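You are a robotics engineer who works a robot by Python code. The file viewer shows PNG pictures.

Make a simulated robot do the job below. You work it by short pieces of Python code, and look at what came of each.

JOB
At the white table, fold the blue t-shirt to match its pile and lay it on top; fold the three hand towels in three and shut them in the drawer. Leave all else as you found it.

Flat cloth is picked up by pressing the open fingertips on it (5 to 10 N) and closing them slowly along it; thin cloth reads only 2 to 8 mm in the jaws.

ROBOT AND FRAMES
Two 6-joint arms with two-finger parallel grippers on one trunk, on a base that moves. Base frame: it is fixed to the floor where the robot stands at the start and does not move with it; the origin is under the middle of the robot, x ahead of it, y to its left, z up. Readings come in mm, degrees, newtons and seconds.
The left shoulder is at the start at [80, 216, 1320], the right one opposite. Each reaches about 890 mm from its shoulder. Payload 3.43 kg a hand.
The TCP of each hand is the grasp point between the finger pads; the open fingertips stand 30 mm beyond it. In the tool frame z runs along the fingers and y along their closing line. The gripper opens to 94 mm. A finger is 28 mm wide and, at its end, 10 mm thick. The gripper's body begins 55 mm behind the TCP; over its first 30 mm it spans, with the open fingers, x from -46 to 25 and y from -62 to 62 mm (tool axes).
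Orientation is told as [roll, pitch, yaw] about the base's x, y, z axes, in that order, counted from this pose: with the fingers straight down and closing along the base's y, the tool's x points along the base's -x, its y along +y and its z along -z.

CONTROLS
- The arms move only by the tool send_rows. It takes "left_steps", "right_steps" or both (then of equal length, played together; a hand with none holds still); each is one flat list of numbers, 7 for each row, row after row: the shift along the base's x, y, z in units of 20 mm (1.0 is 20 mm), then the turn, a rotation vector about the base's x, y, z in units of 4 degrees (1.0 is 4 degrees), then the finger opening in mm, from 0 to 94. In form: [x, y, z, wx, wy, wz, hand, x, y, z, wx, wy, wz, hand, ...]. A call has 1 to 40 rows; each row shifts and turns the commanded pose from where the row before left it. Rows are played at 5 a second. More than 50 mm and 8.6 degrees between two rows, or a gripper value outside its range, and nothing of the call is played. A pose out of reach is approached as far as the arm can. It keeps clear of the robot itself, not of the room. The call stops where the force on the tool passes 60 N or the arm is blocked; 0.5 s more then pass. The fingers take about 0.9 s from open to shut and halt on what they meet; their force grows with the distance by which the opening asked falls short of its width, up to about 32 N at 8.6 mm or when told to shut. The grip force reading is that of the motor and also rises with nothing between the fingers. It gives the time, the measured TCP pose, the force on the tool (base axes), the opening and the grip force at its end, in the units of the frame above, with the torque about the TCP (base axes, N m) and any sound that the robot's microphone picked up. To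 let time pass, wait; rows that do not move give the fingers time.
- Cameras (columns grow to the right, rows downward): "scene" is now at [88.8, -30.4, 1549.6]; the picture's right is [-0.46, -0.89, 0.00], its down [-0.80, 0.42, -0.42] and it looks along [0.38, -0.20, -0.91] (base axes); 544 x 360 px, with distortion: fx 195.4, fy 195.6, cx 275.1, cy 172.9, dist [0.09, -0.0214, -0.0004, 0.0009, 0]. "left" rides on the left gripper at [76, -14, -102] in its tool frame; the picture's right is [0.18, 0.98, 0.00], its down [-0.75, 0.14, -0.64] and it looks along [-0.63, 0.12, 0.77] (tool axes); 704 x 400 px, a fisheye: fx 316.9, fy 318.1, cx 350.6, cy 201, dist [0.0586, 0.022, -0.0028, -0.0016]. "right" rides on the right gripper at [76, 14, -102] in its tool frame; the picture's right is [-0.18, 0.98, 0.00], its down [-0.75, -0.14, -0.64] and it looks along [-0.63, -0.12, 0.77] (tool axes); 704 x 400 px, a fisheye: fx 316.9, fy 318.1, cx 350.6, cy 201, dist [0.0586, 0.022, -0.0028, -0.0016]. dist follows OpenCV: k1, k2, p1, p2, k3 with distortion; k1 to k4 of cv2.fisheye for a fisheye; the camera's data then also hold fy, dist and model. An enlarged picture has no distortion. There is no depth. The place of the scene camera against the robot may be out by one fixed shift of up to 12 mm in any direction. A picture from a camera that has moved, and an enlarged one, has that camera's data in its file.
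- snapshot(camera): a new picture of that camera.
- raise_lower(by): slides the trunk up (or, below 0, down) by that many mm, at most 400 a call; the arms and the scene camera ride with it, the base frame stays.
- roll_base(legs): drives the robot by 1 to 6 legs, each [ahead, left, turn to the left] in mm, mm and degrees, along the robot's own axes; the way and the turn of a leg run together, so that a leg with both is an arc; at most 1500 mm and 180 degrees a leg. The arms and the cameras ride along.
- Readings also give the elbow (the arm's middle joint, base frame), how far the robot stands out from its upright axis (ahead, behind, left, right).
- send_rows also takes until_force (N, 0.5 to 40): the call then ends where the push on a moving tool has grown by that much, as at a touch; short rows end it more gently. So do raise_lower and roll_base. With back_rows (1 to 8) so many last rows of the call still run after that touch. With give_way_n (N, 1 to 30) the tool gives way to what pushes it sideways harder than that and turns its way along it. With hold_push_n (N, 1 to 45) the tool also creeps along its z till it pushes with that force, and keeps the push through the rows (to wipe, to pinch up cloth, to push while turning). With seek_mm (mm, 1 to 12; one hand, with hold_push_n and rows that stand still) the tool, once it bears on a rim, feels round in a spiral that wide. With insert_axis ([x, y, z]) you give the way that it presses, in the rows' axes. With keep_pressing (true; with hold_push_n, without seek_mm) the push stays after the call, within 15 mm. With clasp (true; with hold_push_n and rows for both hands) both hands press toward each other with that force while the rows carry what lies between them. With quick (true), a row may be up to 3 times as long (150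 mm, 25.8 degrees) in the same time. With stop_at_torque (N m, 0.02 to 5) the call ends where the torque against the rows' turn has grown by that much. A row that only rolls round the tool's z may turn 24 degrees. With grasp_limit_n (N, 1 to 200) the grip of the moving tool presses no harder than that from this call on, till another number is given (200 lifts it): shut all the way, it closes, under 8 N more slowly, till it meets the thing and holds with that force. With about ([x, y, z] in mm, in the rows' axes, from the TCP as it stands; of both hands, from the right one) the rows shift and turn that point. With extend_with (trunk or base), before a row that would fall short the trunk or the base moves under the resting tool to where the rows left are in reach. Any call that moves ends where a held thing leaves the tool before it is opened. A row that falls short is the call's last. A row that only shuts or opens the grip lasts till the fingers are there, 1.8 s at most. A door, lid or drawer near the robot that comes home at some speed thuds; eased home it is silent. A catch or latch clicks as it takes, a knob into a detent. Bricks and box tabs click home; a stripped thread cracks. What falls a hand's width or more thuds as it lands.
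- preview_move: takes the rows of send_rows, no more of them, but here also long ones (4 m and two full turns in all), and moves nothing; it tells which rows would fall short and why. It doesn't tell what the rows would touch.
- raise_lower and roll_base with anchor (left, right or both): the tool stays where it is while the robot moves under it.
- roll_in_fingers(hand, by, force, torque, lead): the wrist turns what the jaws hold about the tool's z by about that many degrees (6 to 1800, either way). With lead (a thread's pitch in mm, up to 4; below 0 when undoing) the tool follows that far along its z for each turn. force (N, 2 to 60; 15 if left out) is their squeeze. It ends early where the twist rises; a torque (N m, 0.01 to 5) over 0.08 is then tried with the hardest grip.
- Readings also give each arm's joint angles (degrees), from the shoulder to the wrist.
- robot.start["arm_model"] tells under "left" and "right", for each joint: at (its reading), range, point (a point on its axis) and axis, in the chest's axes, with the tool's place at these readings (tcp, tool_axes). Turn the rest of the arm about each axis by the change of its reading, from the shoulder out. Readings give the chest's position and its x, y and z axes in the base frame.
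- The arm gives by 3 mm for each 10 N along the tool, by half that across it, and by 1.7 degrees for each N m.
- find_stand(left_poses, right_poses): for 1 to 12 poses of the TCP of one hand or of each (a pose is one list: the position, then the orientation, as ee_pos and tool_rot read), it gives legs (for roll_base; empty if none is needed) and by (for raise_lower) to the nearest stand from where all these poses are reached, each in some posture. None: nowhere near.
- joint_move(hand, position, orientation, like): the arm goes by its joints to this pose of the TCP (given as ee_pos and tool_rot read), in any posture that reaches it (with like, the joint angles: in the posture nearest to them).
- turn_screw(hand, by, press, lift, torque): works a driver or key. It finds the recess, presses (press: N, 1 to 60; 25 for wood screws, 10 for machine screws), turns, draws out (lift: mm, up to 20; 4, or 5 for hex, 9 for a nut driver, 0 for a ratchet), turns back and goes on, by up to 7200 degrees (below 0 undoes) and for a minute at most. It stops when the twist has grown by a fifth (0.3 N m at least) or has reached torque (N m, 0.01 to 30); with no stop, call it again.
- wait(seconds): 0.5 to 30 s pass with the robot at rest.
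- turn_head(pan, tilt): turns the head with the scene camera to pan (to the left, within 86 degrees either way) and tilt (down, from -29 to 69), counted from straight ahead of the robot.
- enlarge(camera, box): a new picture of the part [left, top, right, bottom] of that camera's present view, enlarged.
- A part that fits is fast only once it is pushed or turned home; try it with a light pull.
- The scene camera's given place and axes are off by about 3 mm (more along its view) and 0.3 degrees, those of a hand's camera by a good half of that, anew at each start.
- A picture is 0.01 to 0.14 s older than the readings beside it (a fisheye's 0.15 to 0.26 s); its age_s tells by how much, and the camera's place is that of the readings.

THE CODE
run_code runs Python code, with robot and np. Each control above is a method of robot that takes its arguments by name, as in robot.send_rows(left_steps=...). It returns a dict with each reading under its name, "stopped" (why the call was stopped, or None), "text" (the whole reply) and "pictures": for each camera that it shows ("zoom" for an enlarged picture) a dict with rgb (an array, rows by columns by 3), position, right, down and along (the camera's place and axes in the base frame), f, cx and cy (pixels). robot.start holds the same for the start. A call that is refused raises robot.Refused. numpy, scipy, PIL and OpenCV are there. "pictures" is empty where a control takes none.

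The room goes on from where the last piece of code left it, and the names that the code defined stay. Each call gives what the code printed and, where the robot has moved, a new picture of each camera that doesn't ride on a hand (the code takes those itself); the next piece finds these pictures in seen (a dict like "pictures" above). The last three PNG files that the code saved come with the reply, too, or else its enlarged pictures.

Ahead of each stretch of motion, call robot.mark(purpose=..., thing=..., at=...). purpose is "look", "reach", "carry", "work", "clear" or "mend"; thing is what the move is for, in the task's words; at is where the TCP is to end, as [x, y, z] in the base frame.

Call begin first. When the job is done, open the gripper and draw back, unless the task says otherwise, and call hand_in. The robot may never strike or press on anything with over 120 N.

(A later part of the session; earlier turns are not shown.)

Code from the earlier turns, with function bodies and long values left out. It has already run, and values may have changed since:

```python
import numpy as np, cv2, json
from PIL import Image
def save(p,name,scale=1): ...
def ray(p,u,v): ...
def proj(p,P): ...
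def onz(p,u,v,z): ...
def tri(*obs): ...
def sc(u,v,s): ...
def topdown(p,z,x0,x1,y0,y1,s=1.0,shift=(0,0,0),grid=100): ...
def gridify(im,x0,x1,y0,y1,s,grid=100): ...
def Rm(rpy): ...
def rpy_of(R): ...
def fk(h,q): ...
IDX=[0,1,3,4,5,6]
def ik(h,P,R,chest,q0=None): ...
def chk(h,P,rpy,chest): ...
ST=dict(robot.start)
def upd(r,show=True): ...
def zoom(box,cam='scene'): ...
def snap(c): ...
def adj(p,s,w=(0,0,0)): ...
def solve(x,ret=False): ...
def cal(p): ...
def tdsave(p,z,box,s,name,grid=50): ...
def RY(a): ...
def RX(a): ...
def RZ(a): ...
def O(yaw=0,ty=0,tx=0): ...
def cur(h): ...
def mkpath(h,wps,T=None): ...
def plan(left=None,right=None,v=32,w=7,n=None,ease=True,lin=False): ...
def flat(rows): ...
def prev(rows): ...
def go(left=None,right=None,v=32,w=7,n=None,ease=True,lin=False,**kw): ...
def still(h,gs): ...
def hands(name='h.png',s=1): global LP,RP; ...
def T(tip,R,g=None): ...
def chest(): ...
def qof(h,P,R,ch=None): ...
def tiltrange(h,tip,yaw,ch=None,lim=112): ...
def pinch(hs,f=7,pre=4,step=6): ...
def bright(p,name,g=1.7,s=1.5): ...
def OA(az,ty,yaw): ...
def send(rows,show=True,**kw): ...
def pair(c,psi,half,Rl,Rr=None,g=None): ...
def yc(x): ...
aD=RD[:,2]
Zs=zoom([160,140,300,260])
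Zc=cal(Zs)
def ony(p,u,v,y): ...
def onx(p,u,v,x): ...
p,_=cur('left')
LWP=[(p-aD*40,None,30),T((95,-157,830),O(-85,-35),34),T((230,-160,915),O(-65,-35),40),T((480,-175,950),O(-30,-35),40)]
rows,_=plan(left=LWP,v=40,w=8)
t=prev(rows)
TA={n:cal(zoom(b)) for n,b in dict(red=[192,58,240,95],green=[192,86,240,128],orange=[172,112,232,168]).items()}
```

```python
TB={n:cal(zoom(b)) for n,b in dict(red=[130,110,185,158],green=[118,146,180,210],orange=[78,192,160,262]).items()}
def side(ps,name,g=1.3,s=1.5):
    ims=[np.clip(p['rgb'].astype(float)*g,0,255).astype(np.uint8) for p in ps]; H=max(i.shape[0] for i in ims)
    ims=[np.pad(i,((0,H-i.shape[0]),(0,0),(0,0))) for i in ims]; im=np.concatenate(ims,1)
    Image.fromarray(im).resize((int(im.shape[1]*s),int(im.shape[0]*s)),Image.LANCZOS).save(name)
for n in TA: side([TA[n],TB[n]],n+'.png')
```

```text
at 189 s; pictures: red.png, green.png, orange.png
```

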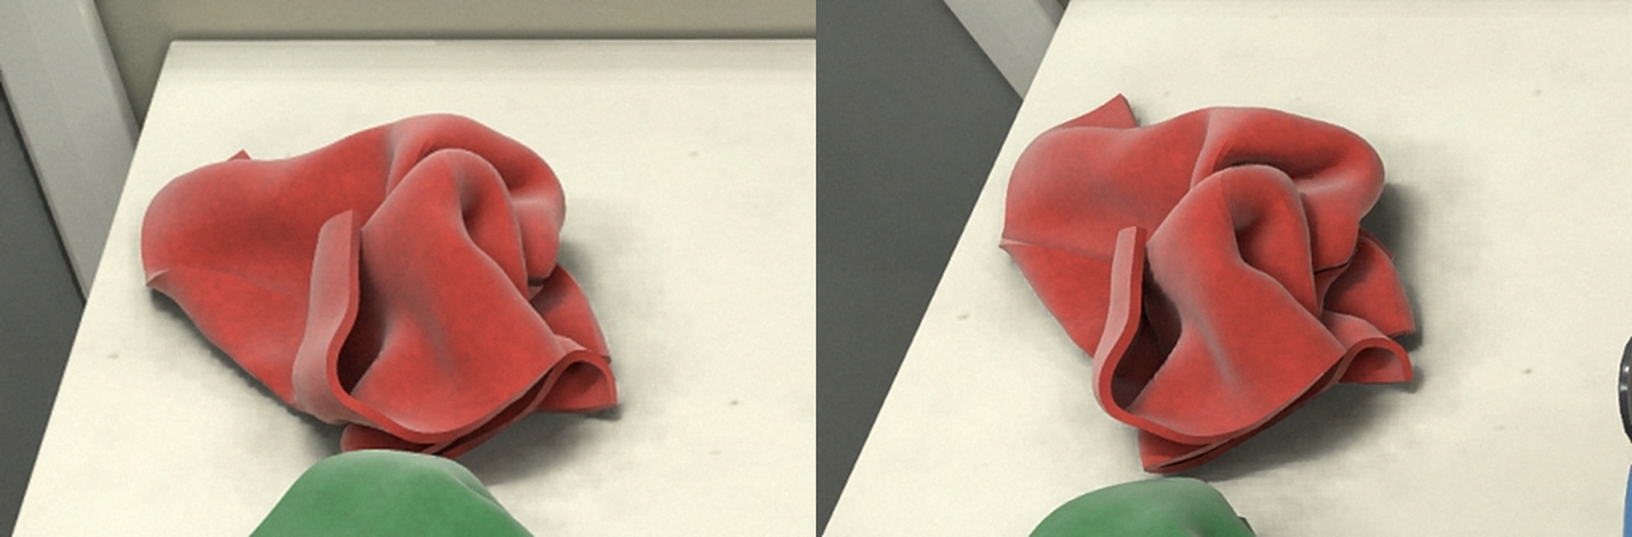

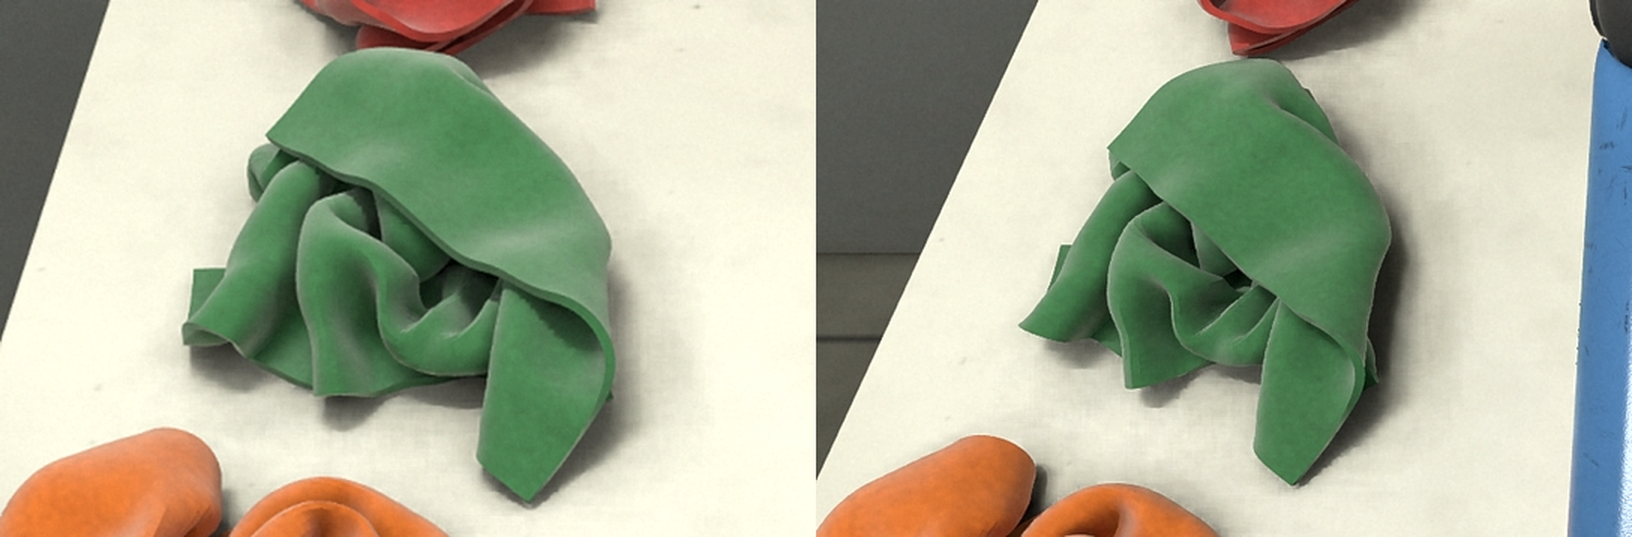

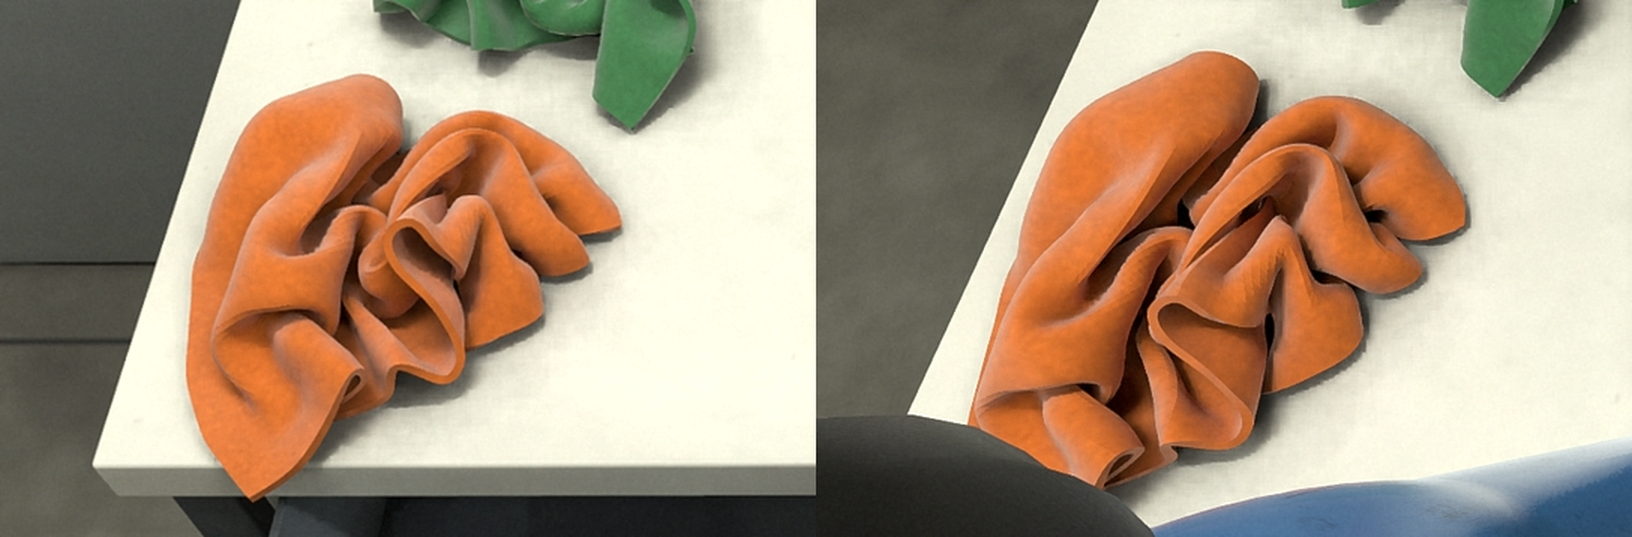

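```python
def tri2(n,pa,pb): return tri((TA[n],*sc(*pa,1.5)),(TB[n],*sc(pb[0]-816,pb[1],1.5)))
E=[((267,136),(1110,149)),((365,184),(1170,203)),((450,255),(1235,262)),((520,285),(1285,303)),((590,315),(1345,338)),((610,375),(1360,380)),((528,502),(1295,485))]
P=[tri2('green',a,b) for a,b in E]
for p in P: print(p)
print('len',sum(np.linalg.norm(P[i][0]-P[i+1][0]) for i in range(len(P)-1)))
print('g other',tri2('green',(478,460),(1255,450)), tri2('green',(194,269),(1060,246)), tri2('green',(350,50),(1190,68)))
E=[((352,211),(1144,228)),((352,315),(1137,325)),((335,370),(1113,395)),((430,438),(1185,442)),((540,378),(1320,375)),((583,352),(1383,340)),((617,405),(1410,381))]
P=[tri2('red',a,b) for a,b in E]
for p in P: print(p)
print('len',sum(np.linalg.norm(P[i][0]-P[i+1][0]) for i in range(len(P)-1)))
print('r other',tri2('red',(243,150),(1121,94)),tri2('red',(609,357),(1415,331)),tri2('red',(147,286),(1000,245)))
```

```text
(array([898.5,  21.2, 867.2]), [0.1, 0.1])
(array([860.4, -28.6, 874.6]), [1.0, 1.0])
(array([832.5, -64.8, 862.1]), [1.8, 1.8])
(array([807.2, -99.8, 867.5]), [0.7, 0.7])
(array([ 790.4, -131.7,  865.1]), [1.2, 1.2])
(array([ 773.9, -137.6,  849.5]), [0.3, 0.3])
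(array([ 729.5, -103.7,  821.8]), [0.2, 0.2])
len 275.99045572382914
g other (array([744.9, -83. , 829.9]), [0.5, 0.5]) (array([862.2,  59.5, 827. ]), [0.2, 0.2]) (array([946.2,  -8.8, 873.7]), [0.3, 0.3])
(array([1071.7,    0. ,  889.1]), [0.8, 0.8])
(array([ 1.0325e+03, -8.0000e-01,  8.7170e+02]), [0.2, 0.2])
(array([996.4,  -1.2, 872. ]), [1.2, 1.2])
(array([977.7, -34.6, 859.8]), [3.2, 3.2])
(array([1022. ,  -72. ,  851.2]), [0.4, 0.4])
(array([1052. ,  -84.4,  839.6]), [1.3, 1.3])
(array([1037.5,  -96.2,  827.3]), [0.4, 0.4])
len 234.63568531903152
r other (array([1211.4,   88.8,  826.7]), [0.1, 0.1]) (array([1066. ,  -90.4,  827.9]), [0.6, 0.6]) (array([1114.3,  111.7,  828.6]), [0.6, 0.6])
at 189 s; pictures: none, as the robot has not moved
```

```python
RG=OA(53,-46,-90); aG=RG[:,2]
G=np.array([757,-118,838.])
LWP=[T((790,-260,910),OA(25,-42,-70),40),T(G-aG*55,RG,40)]
rows,_=plan(left=LWP,v=34,w=8); t=prev(rows); chk('left',*T(G+aG*12,RG)[:2],chest())
if 'every row' in t:
    robot.mark(purpose='reach',thing='green hand towel',at=list(T(G,RG)[0]))
    send(rows)
    LP=snap('left'); a=zoom([270,20,550,260],'left'); save(LP,'l.png',1.6); bright(a,'a.png',1.3,1.4)
```

```text
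11 rows: every row is in reach
left [ 749. -128.  851.] [ 46.   0. -37.] err 0.0 q [ 28. -12. 103. -23. -51. -57.] elbow [ 379. -395. 1020.]
t 192.7 stop=None base [329.6, -594.5, 0.7] chest z 1382
  left [719.4, -166.7, 897.9] [46.1, 0.0, -37.1] F[-0.6, -0.2, 2.0] w 40.8 g 0.2
  right [991.5, -859.2, 981.3] [2.1, -28.0, -4.4] F[-0.5, 0.0, -2.7] w 30.0 g 0.1 
  >> left joints allow a turn about the tool's z of: [110.0, -220.0]
at 193 s; pictures: scene, l.png, a.png
```

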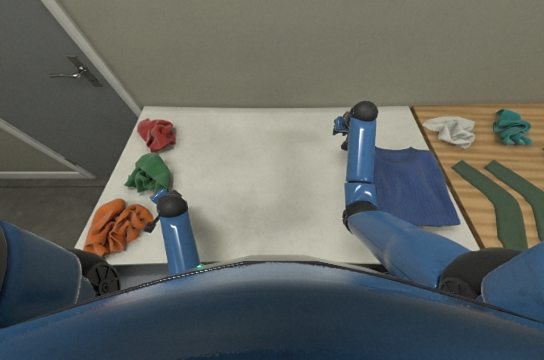

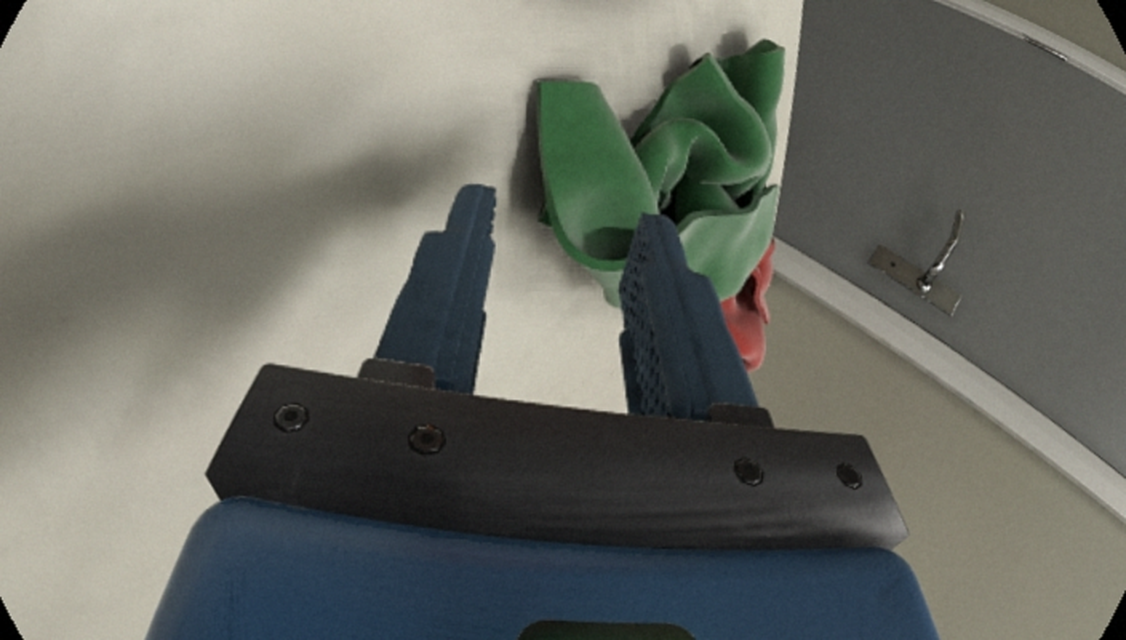

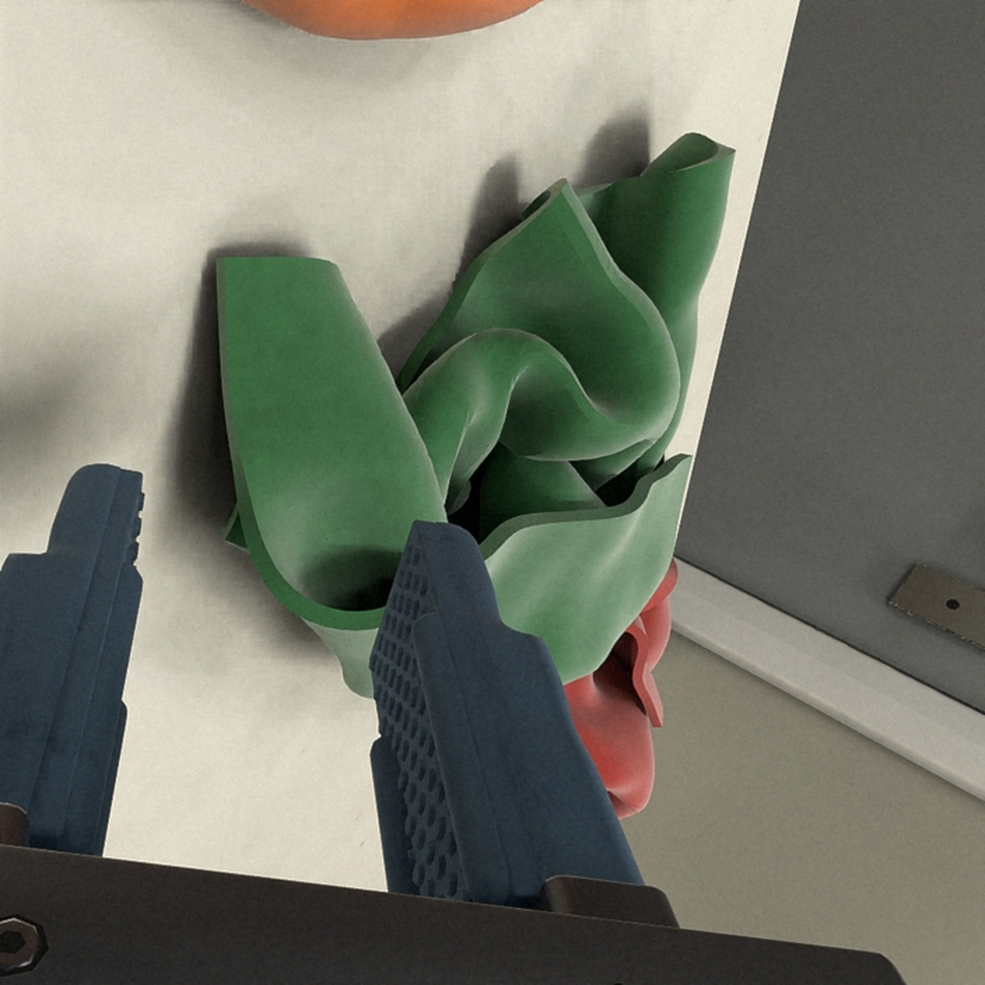

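```python
def oncurve(p,uv,q,poly,rng=(30,900)):
    o,d=ray(p,*uv); ts=np.arange(*rng,.5); X=o+ts[:,None]*d; U=proj(q,X); poly=np.array(poly,float); best=np.full(len(ts),1e9)
    for A,Bb in zip(poly[:-1],poly[1:]):
        e=Bb-A; s=np.clip((U-A)@e/(e@e),0,1); best=np.minimum(best,np.linalg.norm(U-(A+s[:,None]*e),axis=1))
    i=best.argmin(); return X[i].round(1), round(best[i],1)
polyA=[sc(u,v,1.5) for u,v in[(530,503),(568,452),(598,408),(613,375)]]
for uv in[(217,258),(218,330),(223,400),(236,480)]: print(oncurve(a,sc(*uv,1.4),TA['green'],polyA))
print(tri((a,*sc(218,258,1.4)),(TA['green'],*sc(528,502,1.5)),(TB['green'],*sc(1295-816,485,1.5))))
print(tri((a,*sc(335,262,1.4)),(TA['green'],*sc(478,460,1.5)),(TB['green'],*sc(1255-816,450,1.5))))
print('G1',tri((a,*sc(690,455,1.4)),(TA['green'],*sc(267,136,1.5)),(TB['green'],*sc(1110-816,149,1.5))))
print('under',tri((a,*sc(226,541,1.4)),(TA['green'],*sc(614,400,1.5)),(TB['green'],*sc(1379-816,381,1.5))))
```

```text
(array([ 723.6, -109.1,  831.1]), np.float64(0.0))
(array([ 736.8, -114.1,  830.2]), np.float64(0.0))
(array([ 747.4, -121.1,  833.7]), np.float64(0.0))
(array([ 754.9, -131.2,  843.9]), np.float64(0.0))
(array([ 729.2, -104.4,  823.3]), [1.2, 0.9, 0.6])
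(array([744.3, -83.8, 831.8]), [1.0, 0.9, 0.8])
G1 (array([897.7,  19.9, 868.6]), [1.1, 1.0, 0.2])
under (array([ 782. , -134.9,  830.3]), [1.9, 2.0, 0.7])
at 193 s; pictures: none, as the robot has not moved
```

```python
h_=np.array([np.cos(np.radians(53)),np.sin(np.radians(53)),0]); RG=OA(53,-48,-90)
E=np.array([753,-126,841.]); 
LWP=[T(E-12*h_+[0,0,6],RG,30),T(E-2*h_,RG,30),T(E+24*h_,RG,30)]
robot.mark(purpose='reach',thing='green hand towel',at=list(LWP[-1][0]))
go(left=LWP,v=13)
a=zoom([270,20,550,260],'left'); bright(a,'a.png',1.3,1.2)
```

```text
t 194.8 stop=None base [329.6, -594.5, 0.7] chest z 1382
  left [753.6, -124.8, 860.7] [48.0, -0.2, -37.1] F[-1.0, -0.6, 3.2] w 28.8 g 0.1
  right [991.6, -859.2, 981.2] [2.1, -28.0, -4.4] F[-0.6, -0.1, -2.1] w 30.0 g 0.1 
  >> left joints allow a turn about the tool's z of: [110.0, -220.0]
at 195 s; pictures: scene, a.png
```

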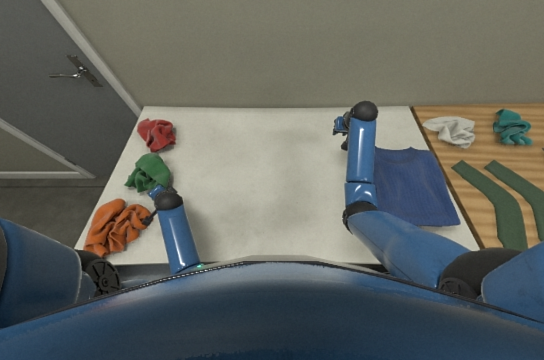

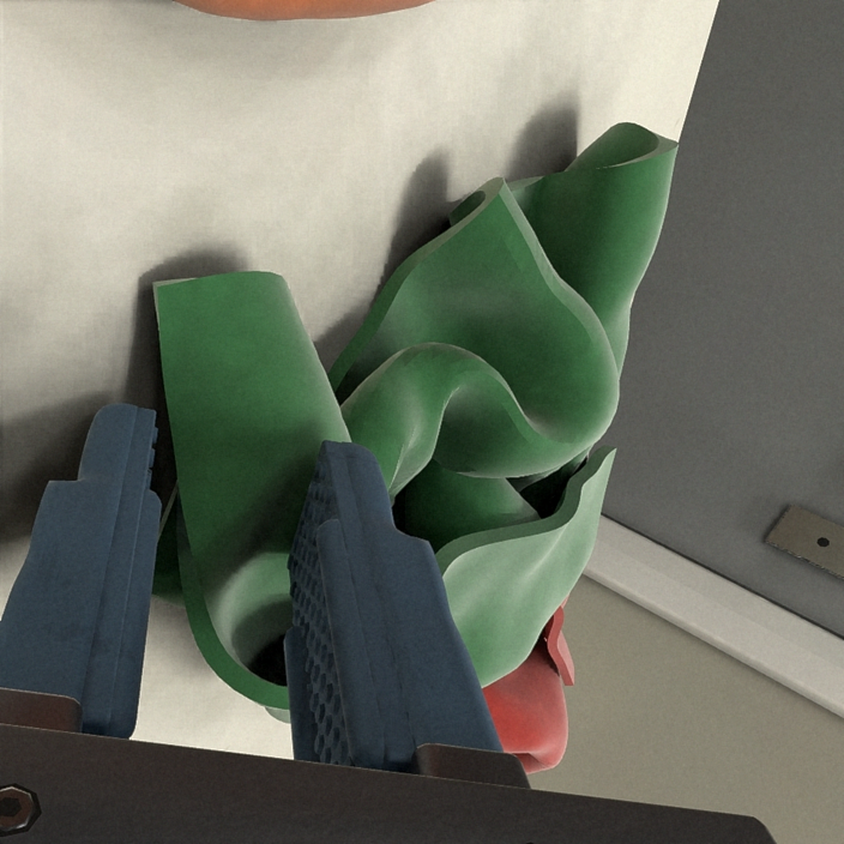

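```python
for P in [(897.7,19.9,868.6),(729.2,-104.4,823.3),(744.3,-83.8,831.8),(747.4,-121.1,833.7),(782,-134.9,830.3)]: print(P,(proj(a,P)*1.2).round())
Zs=cal(zoom([130,165,180,210])); bright(Zs,'b.png',1.3,2)
```

```text
(897.7, 19.9, 868.6) [614. 447.]
(729.2, -104.4, 823.3) [ 95. 293.]
(744.3, -83.8, 831.8) [241. 292.]
(747.4, -121.1, 833.7) [113. 464.]
(782, -134.9, 830.3) [121. 596.]
at 195 s; pictures: b.png
```

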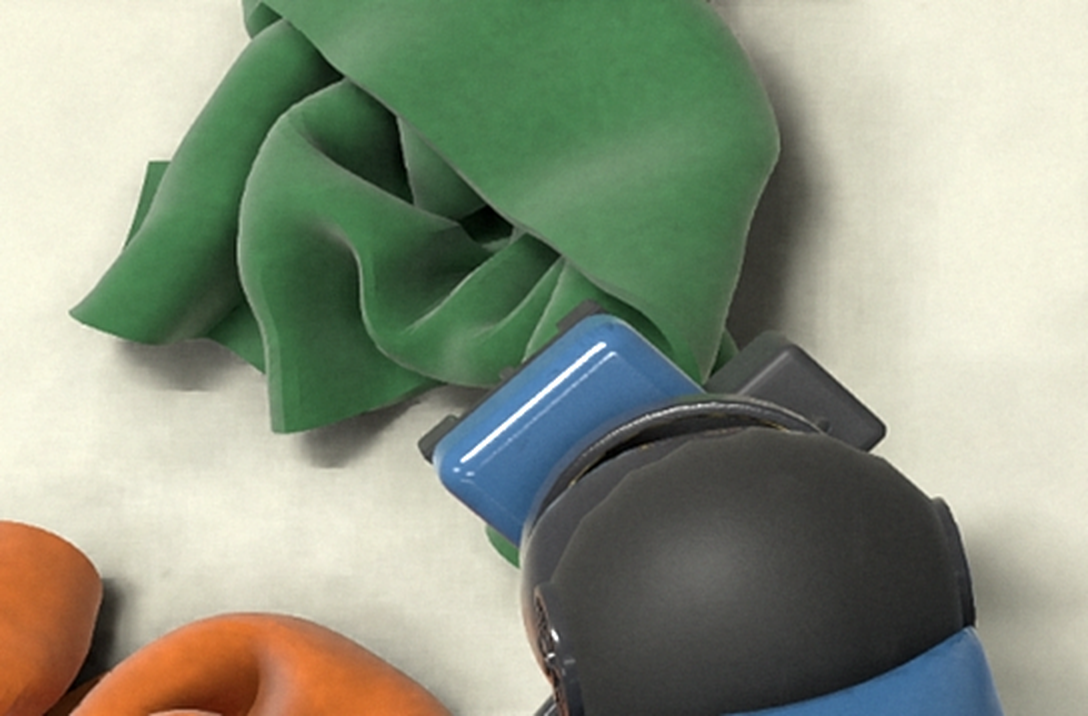

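```python
robot.mark(purpose='work',thing='green hand towel',at=[755,-123,858])
rows=np.array([[.06,.08,-.12,0,0,0,20],[.03,.04,-.1,0,0,0,12],[0,0,0,0,0,0,0]])
send({'left':rows})
a=zoom([270,20,550,260],'left'); bright(a,'a.png',1.3,1.2)
```

```text
t 200.6 stop=None base [329.6, -594.5, 0.7] chest z 1382
  left [755.2, -122.1, 856.2] [47.9, -0.2, -37.1] F[-0.4, -0.9, 2.5] w 8.0 g 16.0
  right [991.6, -859.2, 981.3] [2.1, -28.0, -4.4] F[-0.1, -0.3, -1.7] w 30.0 g 0.0 
  >> left joints allow a turn about the tool's z of: [110.0, -220.0]
at 201 s; pictures: scene, a.png
```

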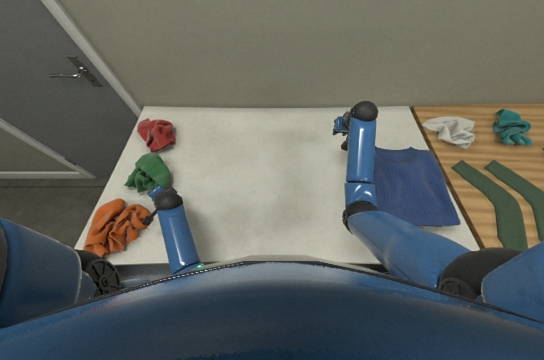

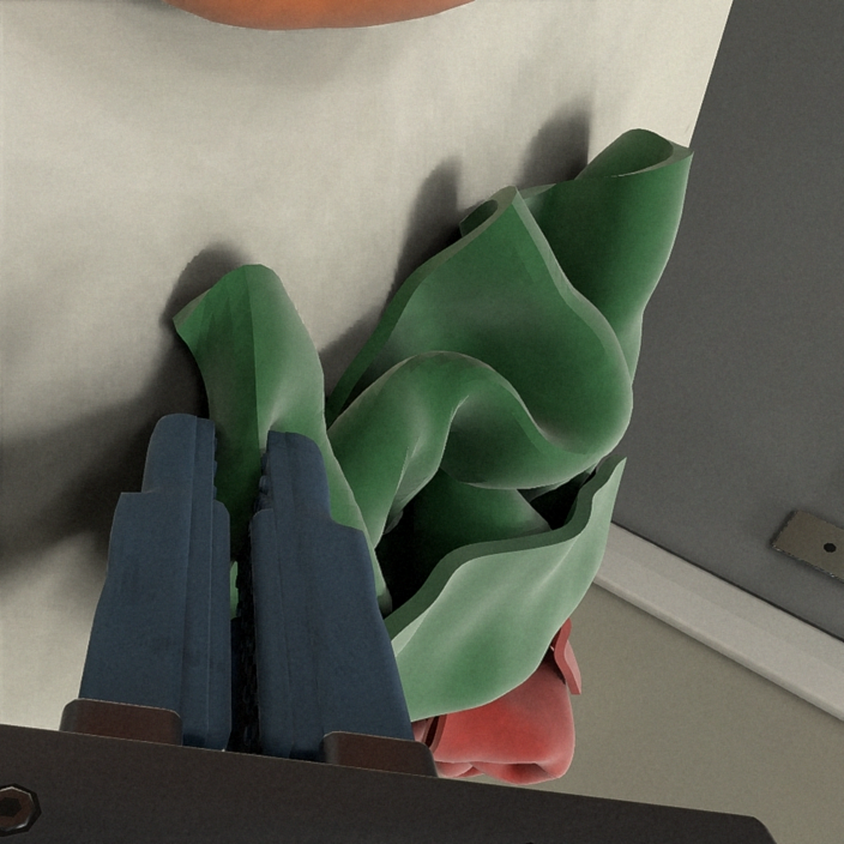

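```python
LWP=[T((775,-135,930),OA(48,-50,-90)),T((830,-220,1100),OA(32,-58,-90)),T((900,-360,1300),OA(12,-66,-90)),T((950,-470,1425),OA(0,-70,-90))]
RWP=[T((975,-850,985),OA(5,-36,-4),36),T((915,-810,1040),OA(20,-56,-2),44),T((845,-750,1095),OA(35,-74,0),50),T((800,-700,1120),OA(45,-85,0),50)]
rows,_=plan(left=LWP,right=RWP,v=36,w=7); t=prev(rows)
for w in LWP: chk('left',*w[:2],chest())
for w in RWP: chk('right',*w[:2],chest())
```

```text
22 rows: every row is in reach
left [ 760. -152.  949.] [ 50.  -0. -42.] err 0.0 q [ 24. -13. 120. -21. -62. -64.] elbow [ 368. -396. 1021.]
left [ 808. -233. 1116.] [ 58.  -0. -58.] err 0.0 q [ 12.  -4. 141. -17. -81. -76.] elbow [ 422. -375. 1018.]
left [ 873. -366. 1312.] [ 66.  -0. -78.] err 0.0 q [  -5.   29.  144.  -17. -108.  -88.] elbow [ 617. -398. 1084.]
left [ 922. -470. 1435.] [ 70.  -0. -90.] err 0.0 q [ -16.   52.  130.  -16. -112.  -91.] elbow [ 704. -463. 1187.]
right [ 957. -852. 1009.] [  3. -36.   0.] err 0.0 q [  7.  17. 104.   7. -85.  -6.] elbow [ 547. -826. 1046.]
right [ 892. -819. 1057.] [  3. -56.  16.] err 0.0 q [ 12.   2. 123.  27. -75. -25.] elbow [ 456. -819. 1021.]
right [ 821. -767. 1103.] [  0. -74.  35.] err 0.0 q [ 16. -10. 133.  53. -69. -44.] elbow [ 384. -802. 1019.]
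right [ 779. -721. 1123.] [  0. -85.  45.] err 0.0 q [ 14. -16. 134.  70. -66. -56.] elbow [ 346. -793. 1024.]
at 201 s; pictures: scene
```

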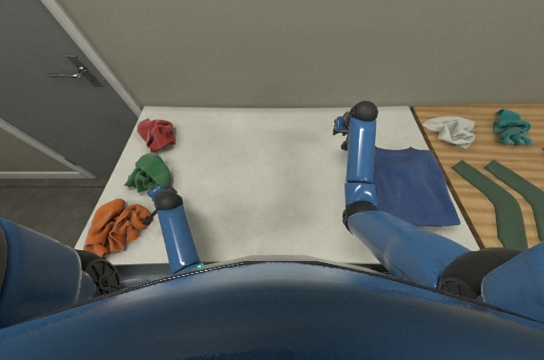

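```python
LWP=[T((775,-135,930),OA(48,-50,-90)),T((835,-230,1100),OA(25,-60,-90)),T((905,-380,1300),OA(-5,-74,-90)),T((950,-520,1425),OA(-28,-80,-90))]
rows,_=plan(left=LWP,right=RWP,v=36,w=7); t=prev(rows)
if 'every row' in t:
    robot.mark(purpose='carry',thing='green hand towel',at=list(LWP[-1][0]))
    send(rows)
    hands(s=1.2)
    Zs=cal(zoom([180,20,350,190])); bright(Zs,'a.png',1.3,2.4)
```

```text
22 rows: left hand would fall short: row 13 (row 13: joint 3 at its end (1 is at the shoulder); short by 12.0 mm and 2.0 degrees; another posture of the arm reaches the last pose; with extend_with the robot looks for a place from which the rows are in reach)
at 201 s; pictures: scene
```

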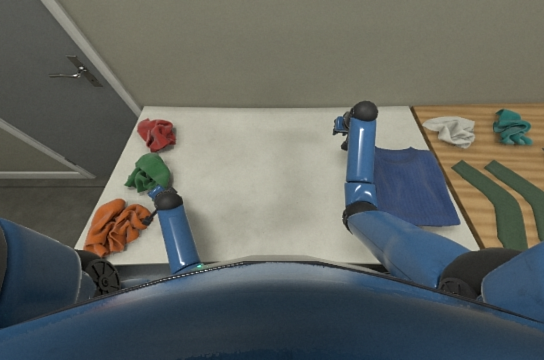

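```python
def margins(poses):
    for h,(p,r) in poses.items():
        q=np.array(ST[h+'_joint angles'],float); Q=[]; E=[]; Z=[]
        for i in range(1,len(p)):
            q,e,pts=ik(h,p[i],r[i].as_matrix(),chest(),q); Q.append(q[IDX]); E.append(e); Z.append(pts[3][2])
        Q=np.array(Q); print(h,'min',Q.min(0).round(),'max',Q.max(0).round(),'err %.1f at %d'%(max(E),np.argmax(E)+1),'elbow z %.0f'%min(Z))
def run(purpose,thing,left=None,right=None,v=32,w=7,show=True,**kw):
    rows,poses=plan(left,right,v,w); t=prev(rows)
    if 'every row' not in t: margins(poses); return None
    robot.mark(purpose=purpose,thing=thing,at=[float(x) for x in poses['left' if left else 'right'][0][-1]])
    return send(rows,show=show,**kw)
LWP=[T((778,-135,930),OA(48,-50,-90)),T((860,-230,1100),OA(25,-60,-90)),T((935,-380,1300),OA(-5,-74,-90)),T((950,-520,1425),OA(-28,-80,-90))]
if run('carry','green hand towel',LWP,RWP,v=36):
    hands(s=1.2)
    Zs=cal(zoom([180,20,350,190])); bright(Zs,'a.png',1.3,2.4)
```

```text
22 rows: every row is in reach
t 205.5 stop=None base [329.6, -594.5, 0.7] chest z 1382
  left [924.0, -506.6, 1430.6] [80.0, 0.0, -117.8] F[-1.7, 1.0, -0.6] w 8.4 g 17.5
  right [778.8, -720.9, 1123.0] [0.5, -85.1, 44.5] F[1.7, -2.7, -4.4] w 50.0 g 0.1 
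  >> left joints allow a turn about the tool's z of: [80.0, -260.0] right joints allow a turn about the tool's z of: [220.0, -110.0]
at 207 s; pictures: scene, h.png, a.png
```

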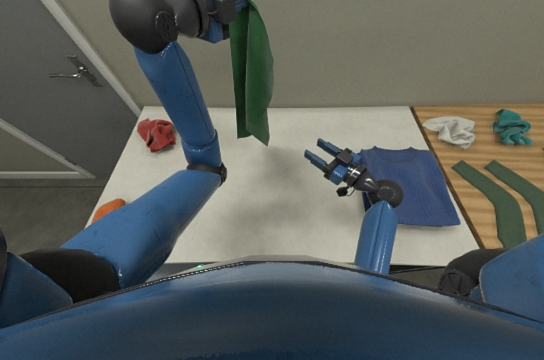

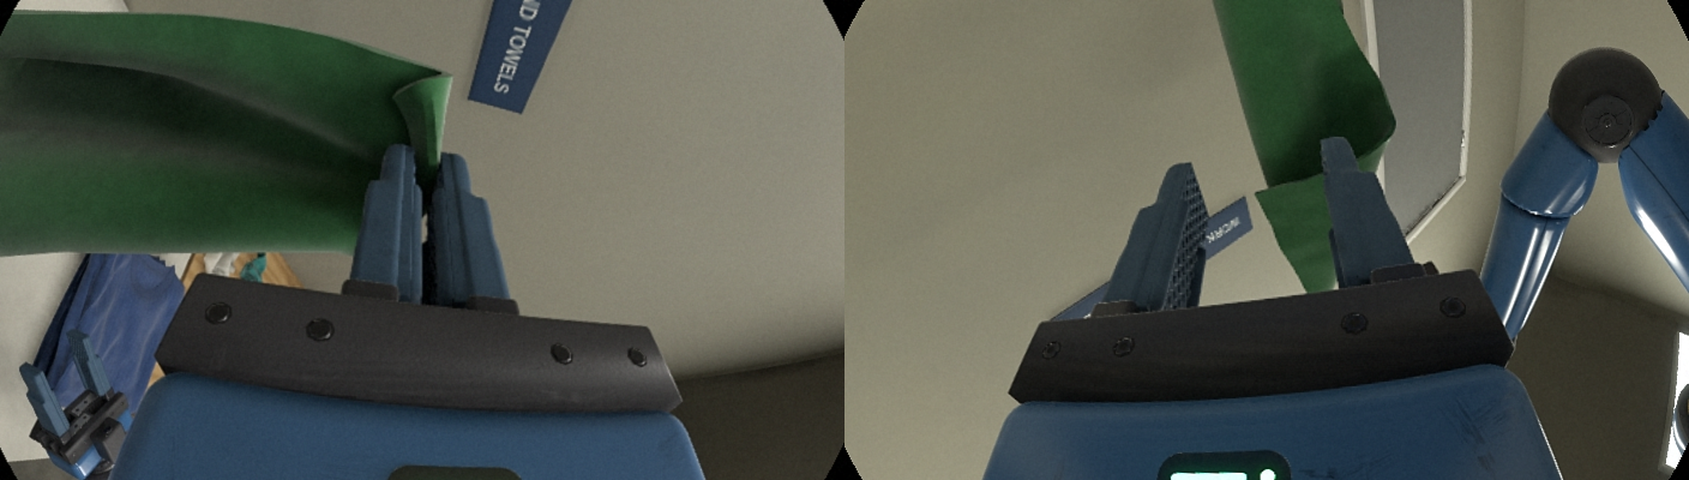

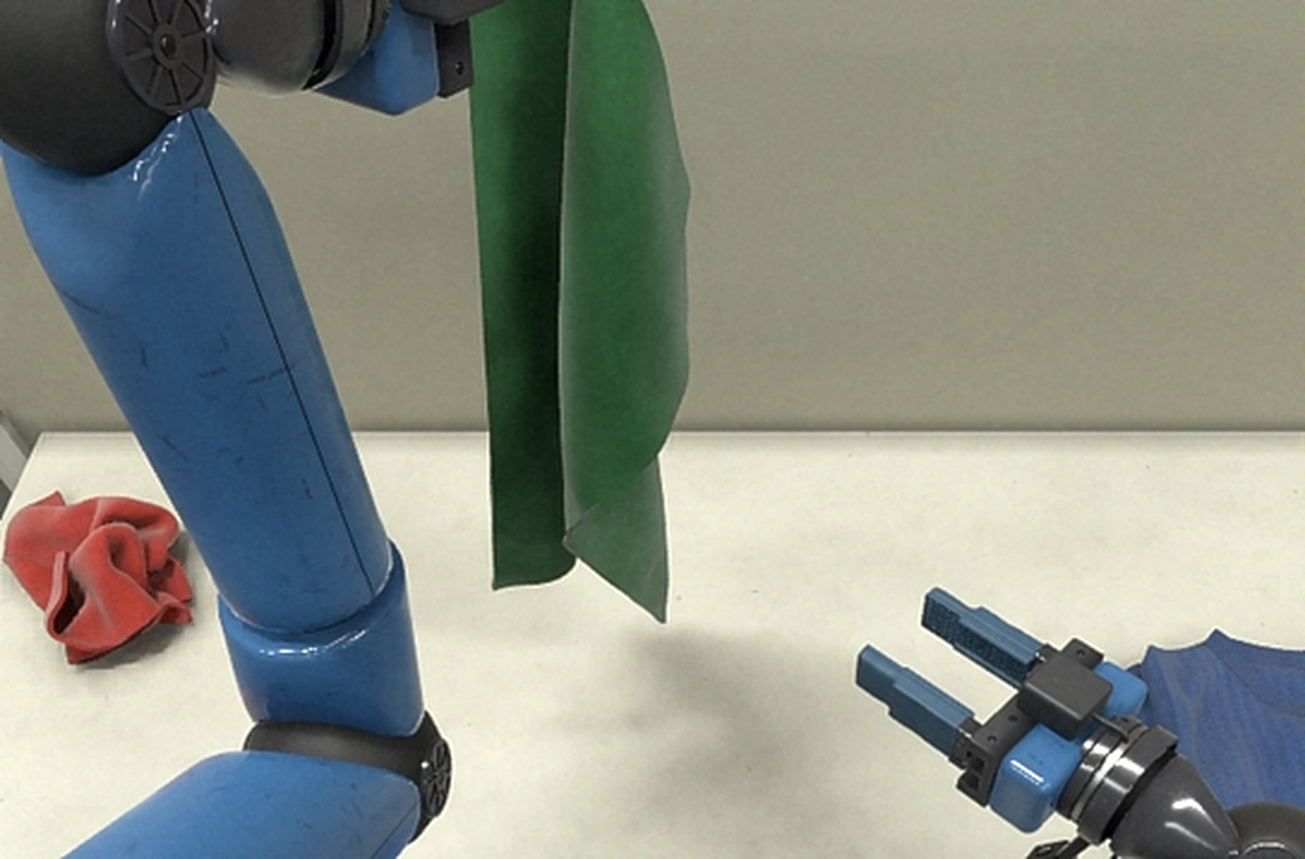

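```python
b=zoom([230,0,520,270],'right'); bright(b,'r.png',1.8,1.4)
Z2=cal(zoom([225,50,295,150])); bright(Z2,'a.png',1.6,2.6)
print(tri((Zs,*sc(688,378,2.4)),(RP,*sc(1255-844.8,192,1.2))))
print(tri((Zs,*sc(690,190,2.4)),(RP,*sc(1255-844.8,192,1.2))))
```

```text
(array([ 933.7, -592.2, 1203.9]), [13.8, 13.8])
(array([1004.8, -569.9, 1255.4]), [14.7, 14.7])
at 212 s; pictures: r.png, a.png
```

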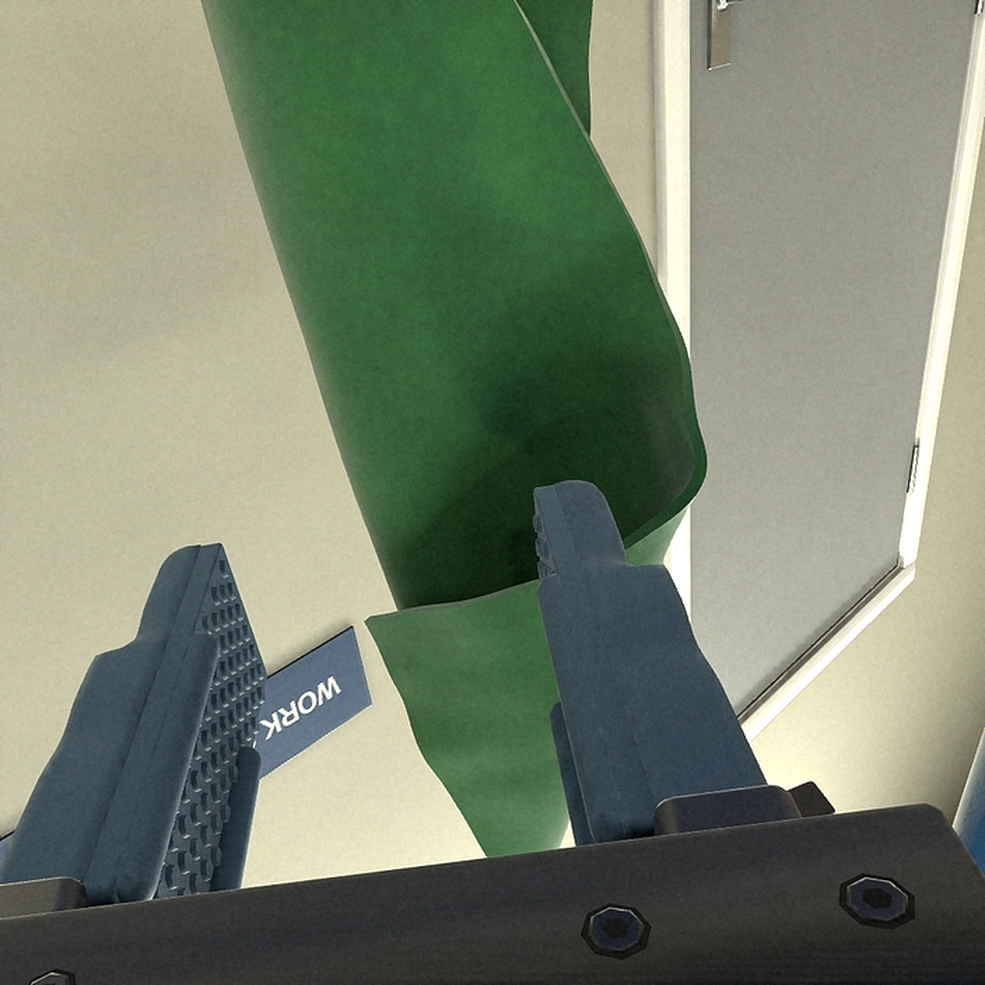

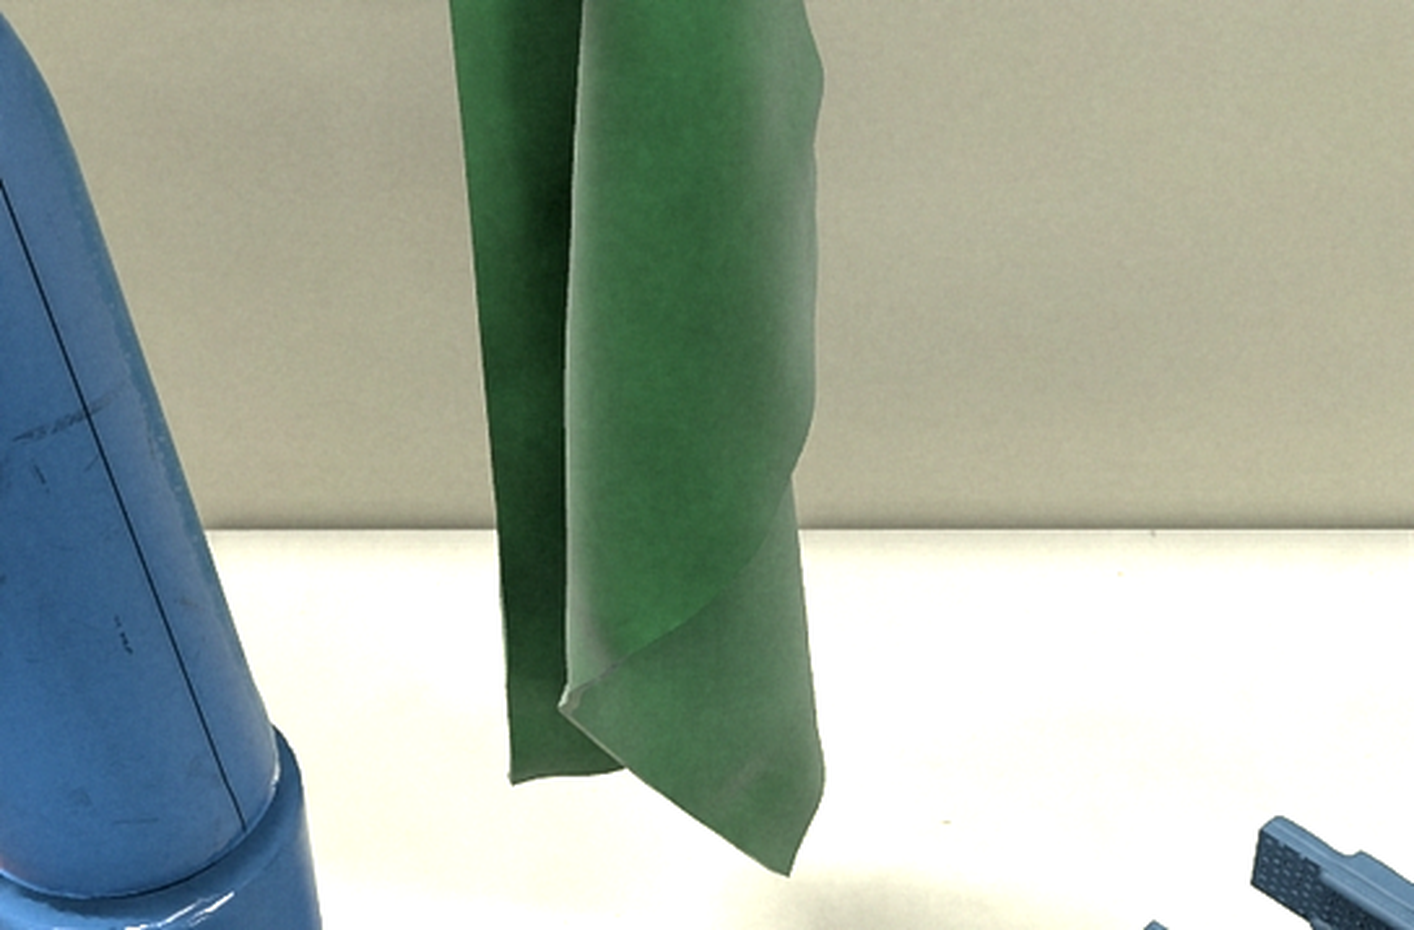

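```python
r=upd(robot.wait(seconds=1.5),False)
b=zoom([230,0,520,270],'right'); Z2=cal(zoom([215,10,305,150])); bright(b,'r.png',1.8,1.2)
o,d=ray(b,*sc(365,621,1.4)); im=np.clip(Z2['rgb']*1.6,0,255).astype(np.uint8); im=cv2.resize(im,None,fx=2.6,fy=2.6,interpolation=cv2.INTER_CUBIC)
pl,Rl=cur('left'); tipL=pl+25*Rl[:,2]
for t in range(280,440,20):
    X=o+t*d; u=(proj(Z2,X)+.5)*2.6; cv2.circle(im,(int(u[0]),int(u[1])),3,(255,0,0),-1); cv2.putText(im,str(t),(int(u[0])+6,int(u[1])),0,.5,(255,0,0),1)
    print(t,X.round(),round(np.linalg.norm(X-tipL)))
Image.fromarray(im).save('a.png')
```

```text
280 [ 894. -641. 1181.] 278
300 [ 909. -630. 1190.] 263
320 [ 923. -620. 1200.] 249
340 [ 938. -609. 1209.] 236
360 [ 952. -599. 1218.] 223
380 [ 966. -588. 1227.] 212
400 [ 981. -578. 1236.] 202
420 [ 995. -567. 1245.] 194
at 216 s; pictures: scene, r.png, a.png
```

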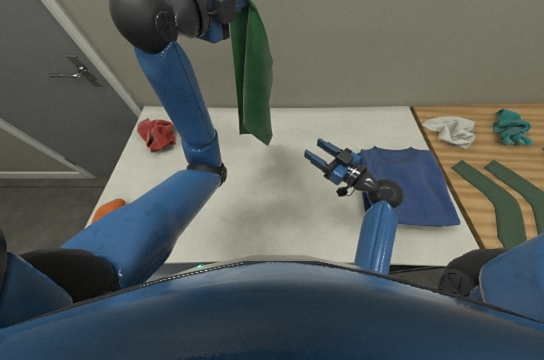

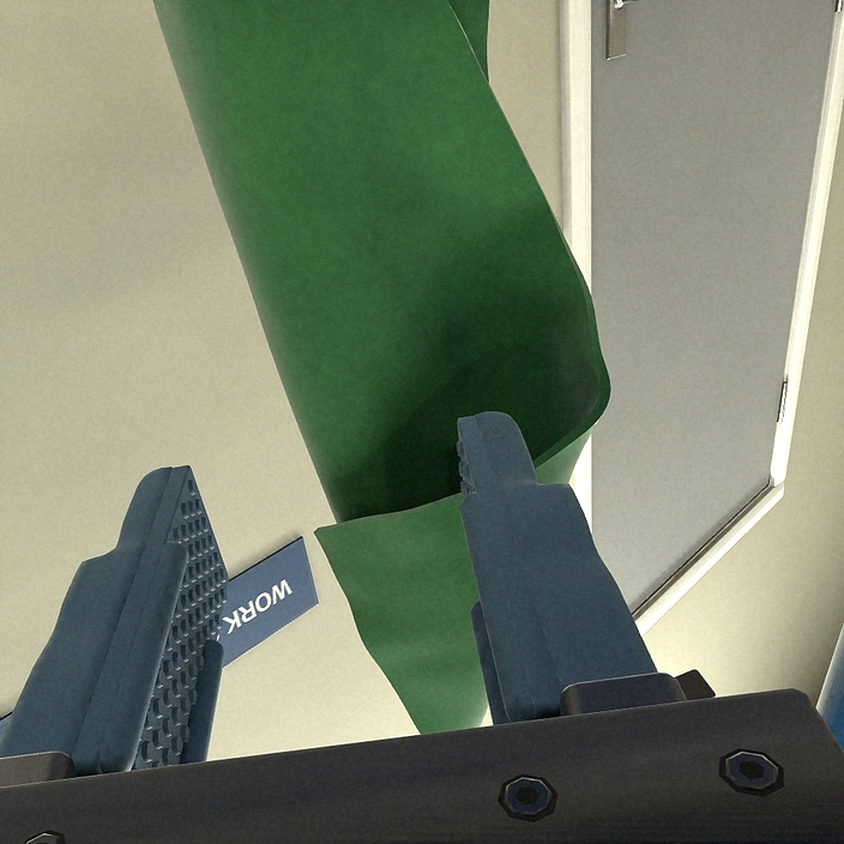

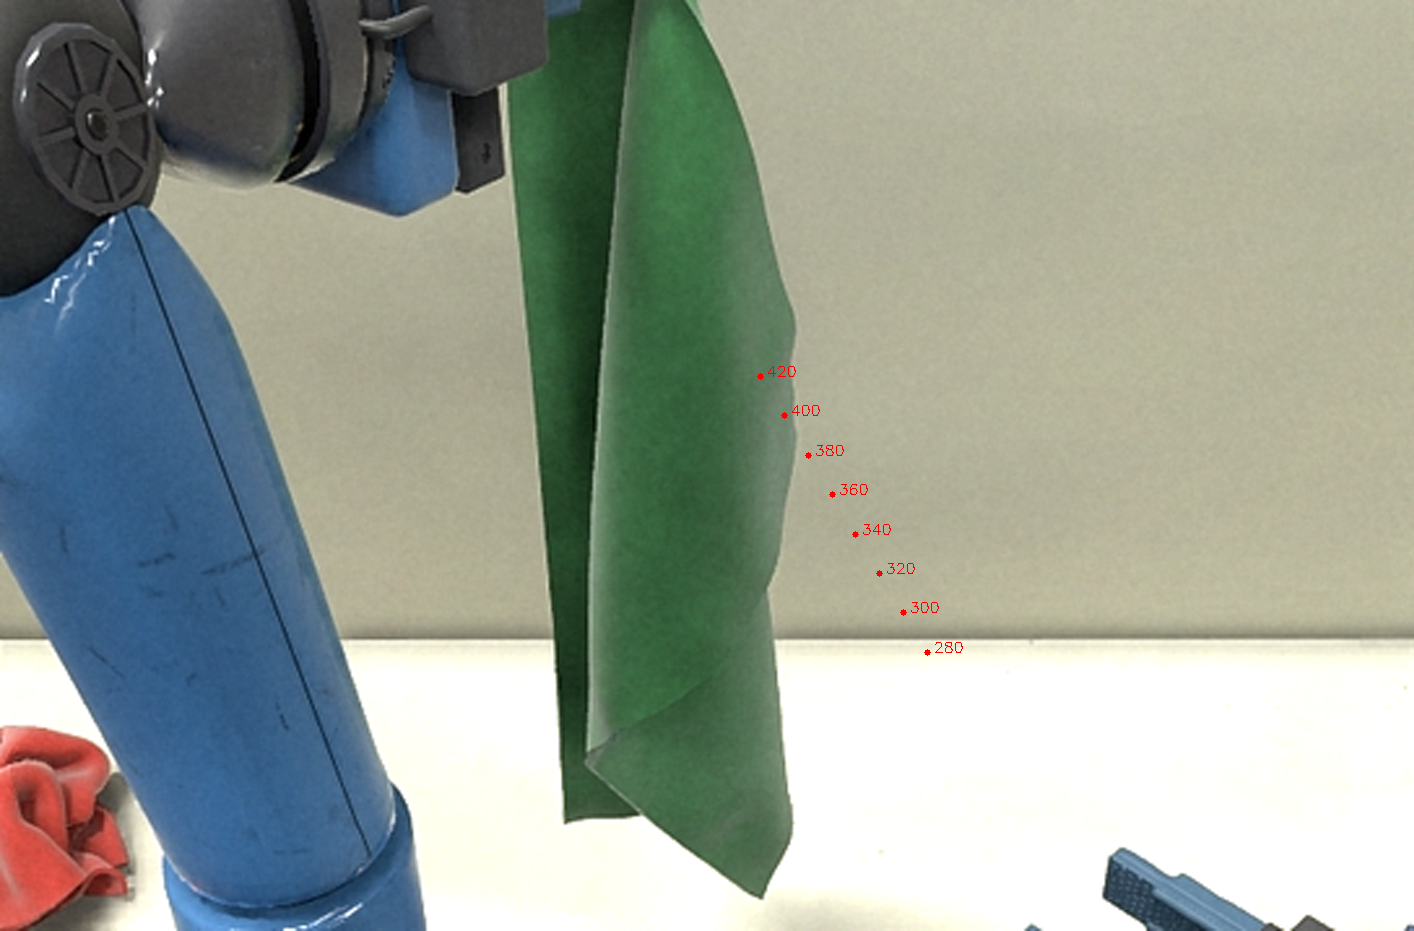

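```python
LWP=[T((915,-495,1425),OA(-60,-85,-90)),T((870,-480,1425),OA(-95,-90,-90))]
RWP=[T((820,-700,1180),OA(68,-85,0),56),T((850,-670,1235),OA(92,-85,0),60)]
if run('reach','green hand towel',LWP,RWP,v=22,w=5.5):
    hands(s=1.2)
    Zs=cal(zoom([205,10,325,170])); bright(Zs,'a.png',1.5,2.4)
    b=zoom([230,0,520,270],'right'); bright(b,'r.png',1.8,1.2)
```

```text
14 rows: every row is in reach
t 219.7 stop=None base [329.6, -594.5, 0.7] chest z 1382
  left [872.5, -449.9, 1425.7] [90.2, 0.1, 175.1] F[0.2, 2.2, -0.8] w 8.4 g 17.5
  right [851.0, -700.0, 1237.6] [-1.3, -84.7, 93.5] F[-0.6, -0.5, -4.9] w 60.0 g 0.1 
  >> left joints allow a turn about the tool's z of: [50.0, -290.0] right joints allow a turn about the tool's z of: [220.0, -120.0]
at 222 s; pictures: scene, h.png, a.png, r.png
```

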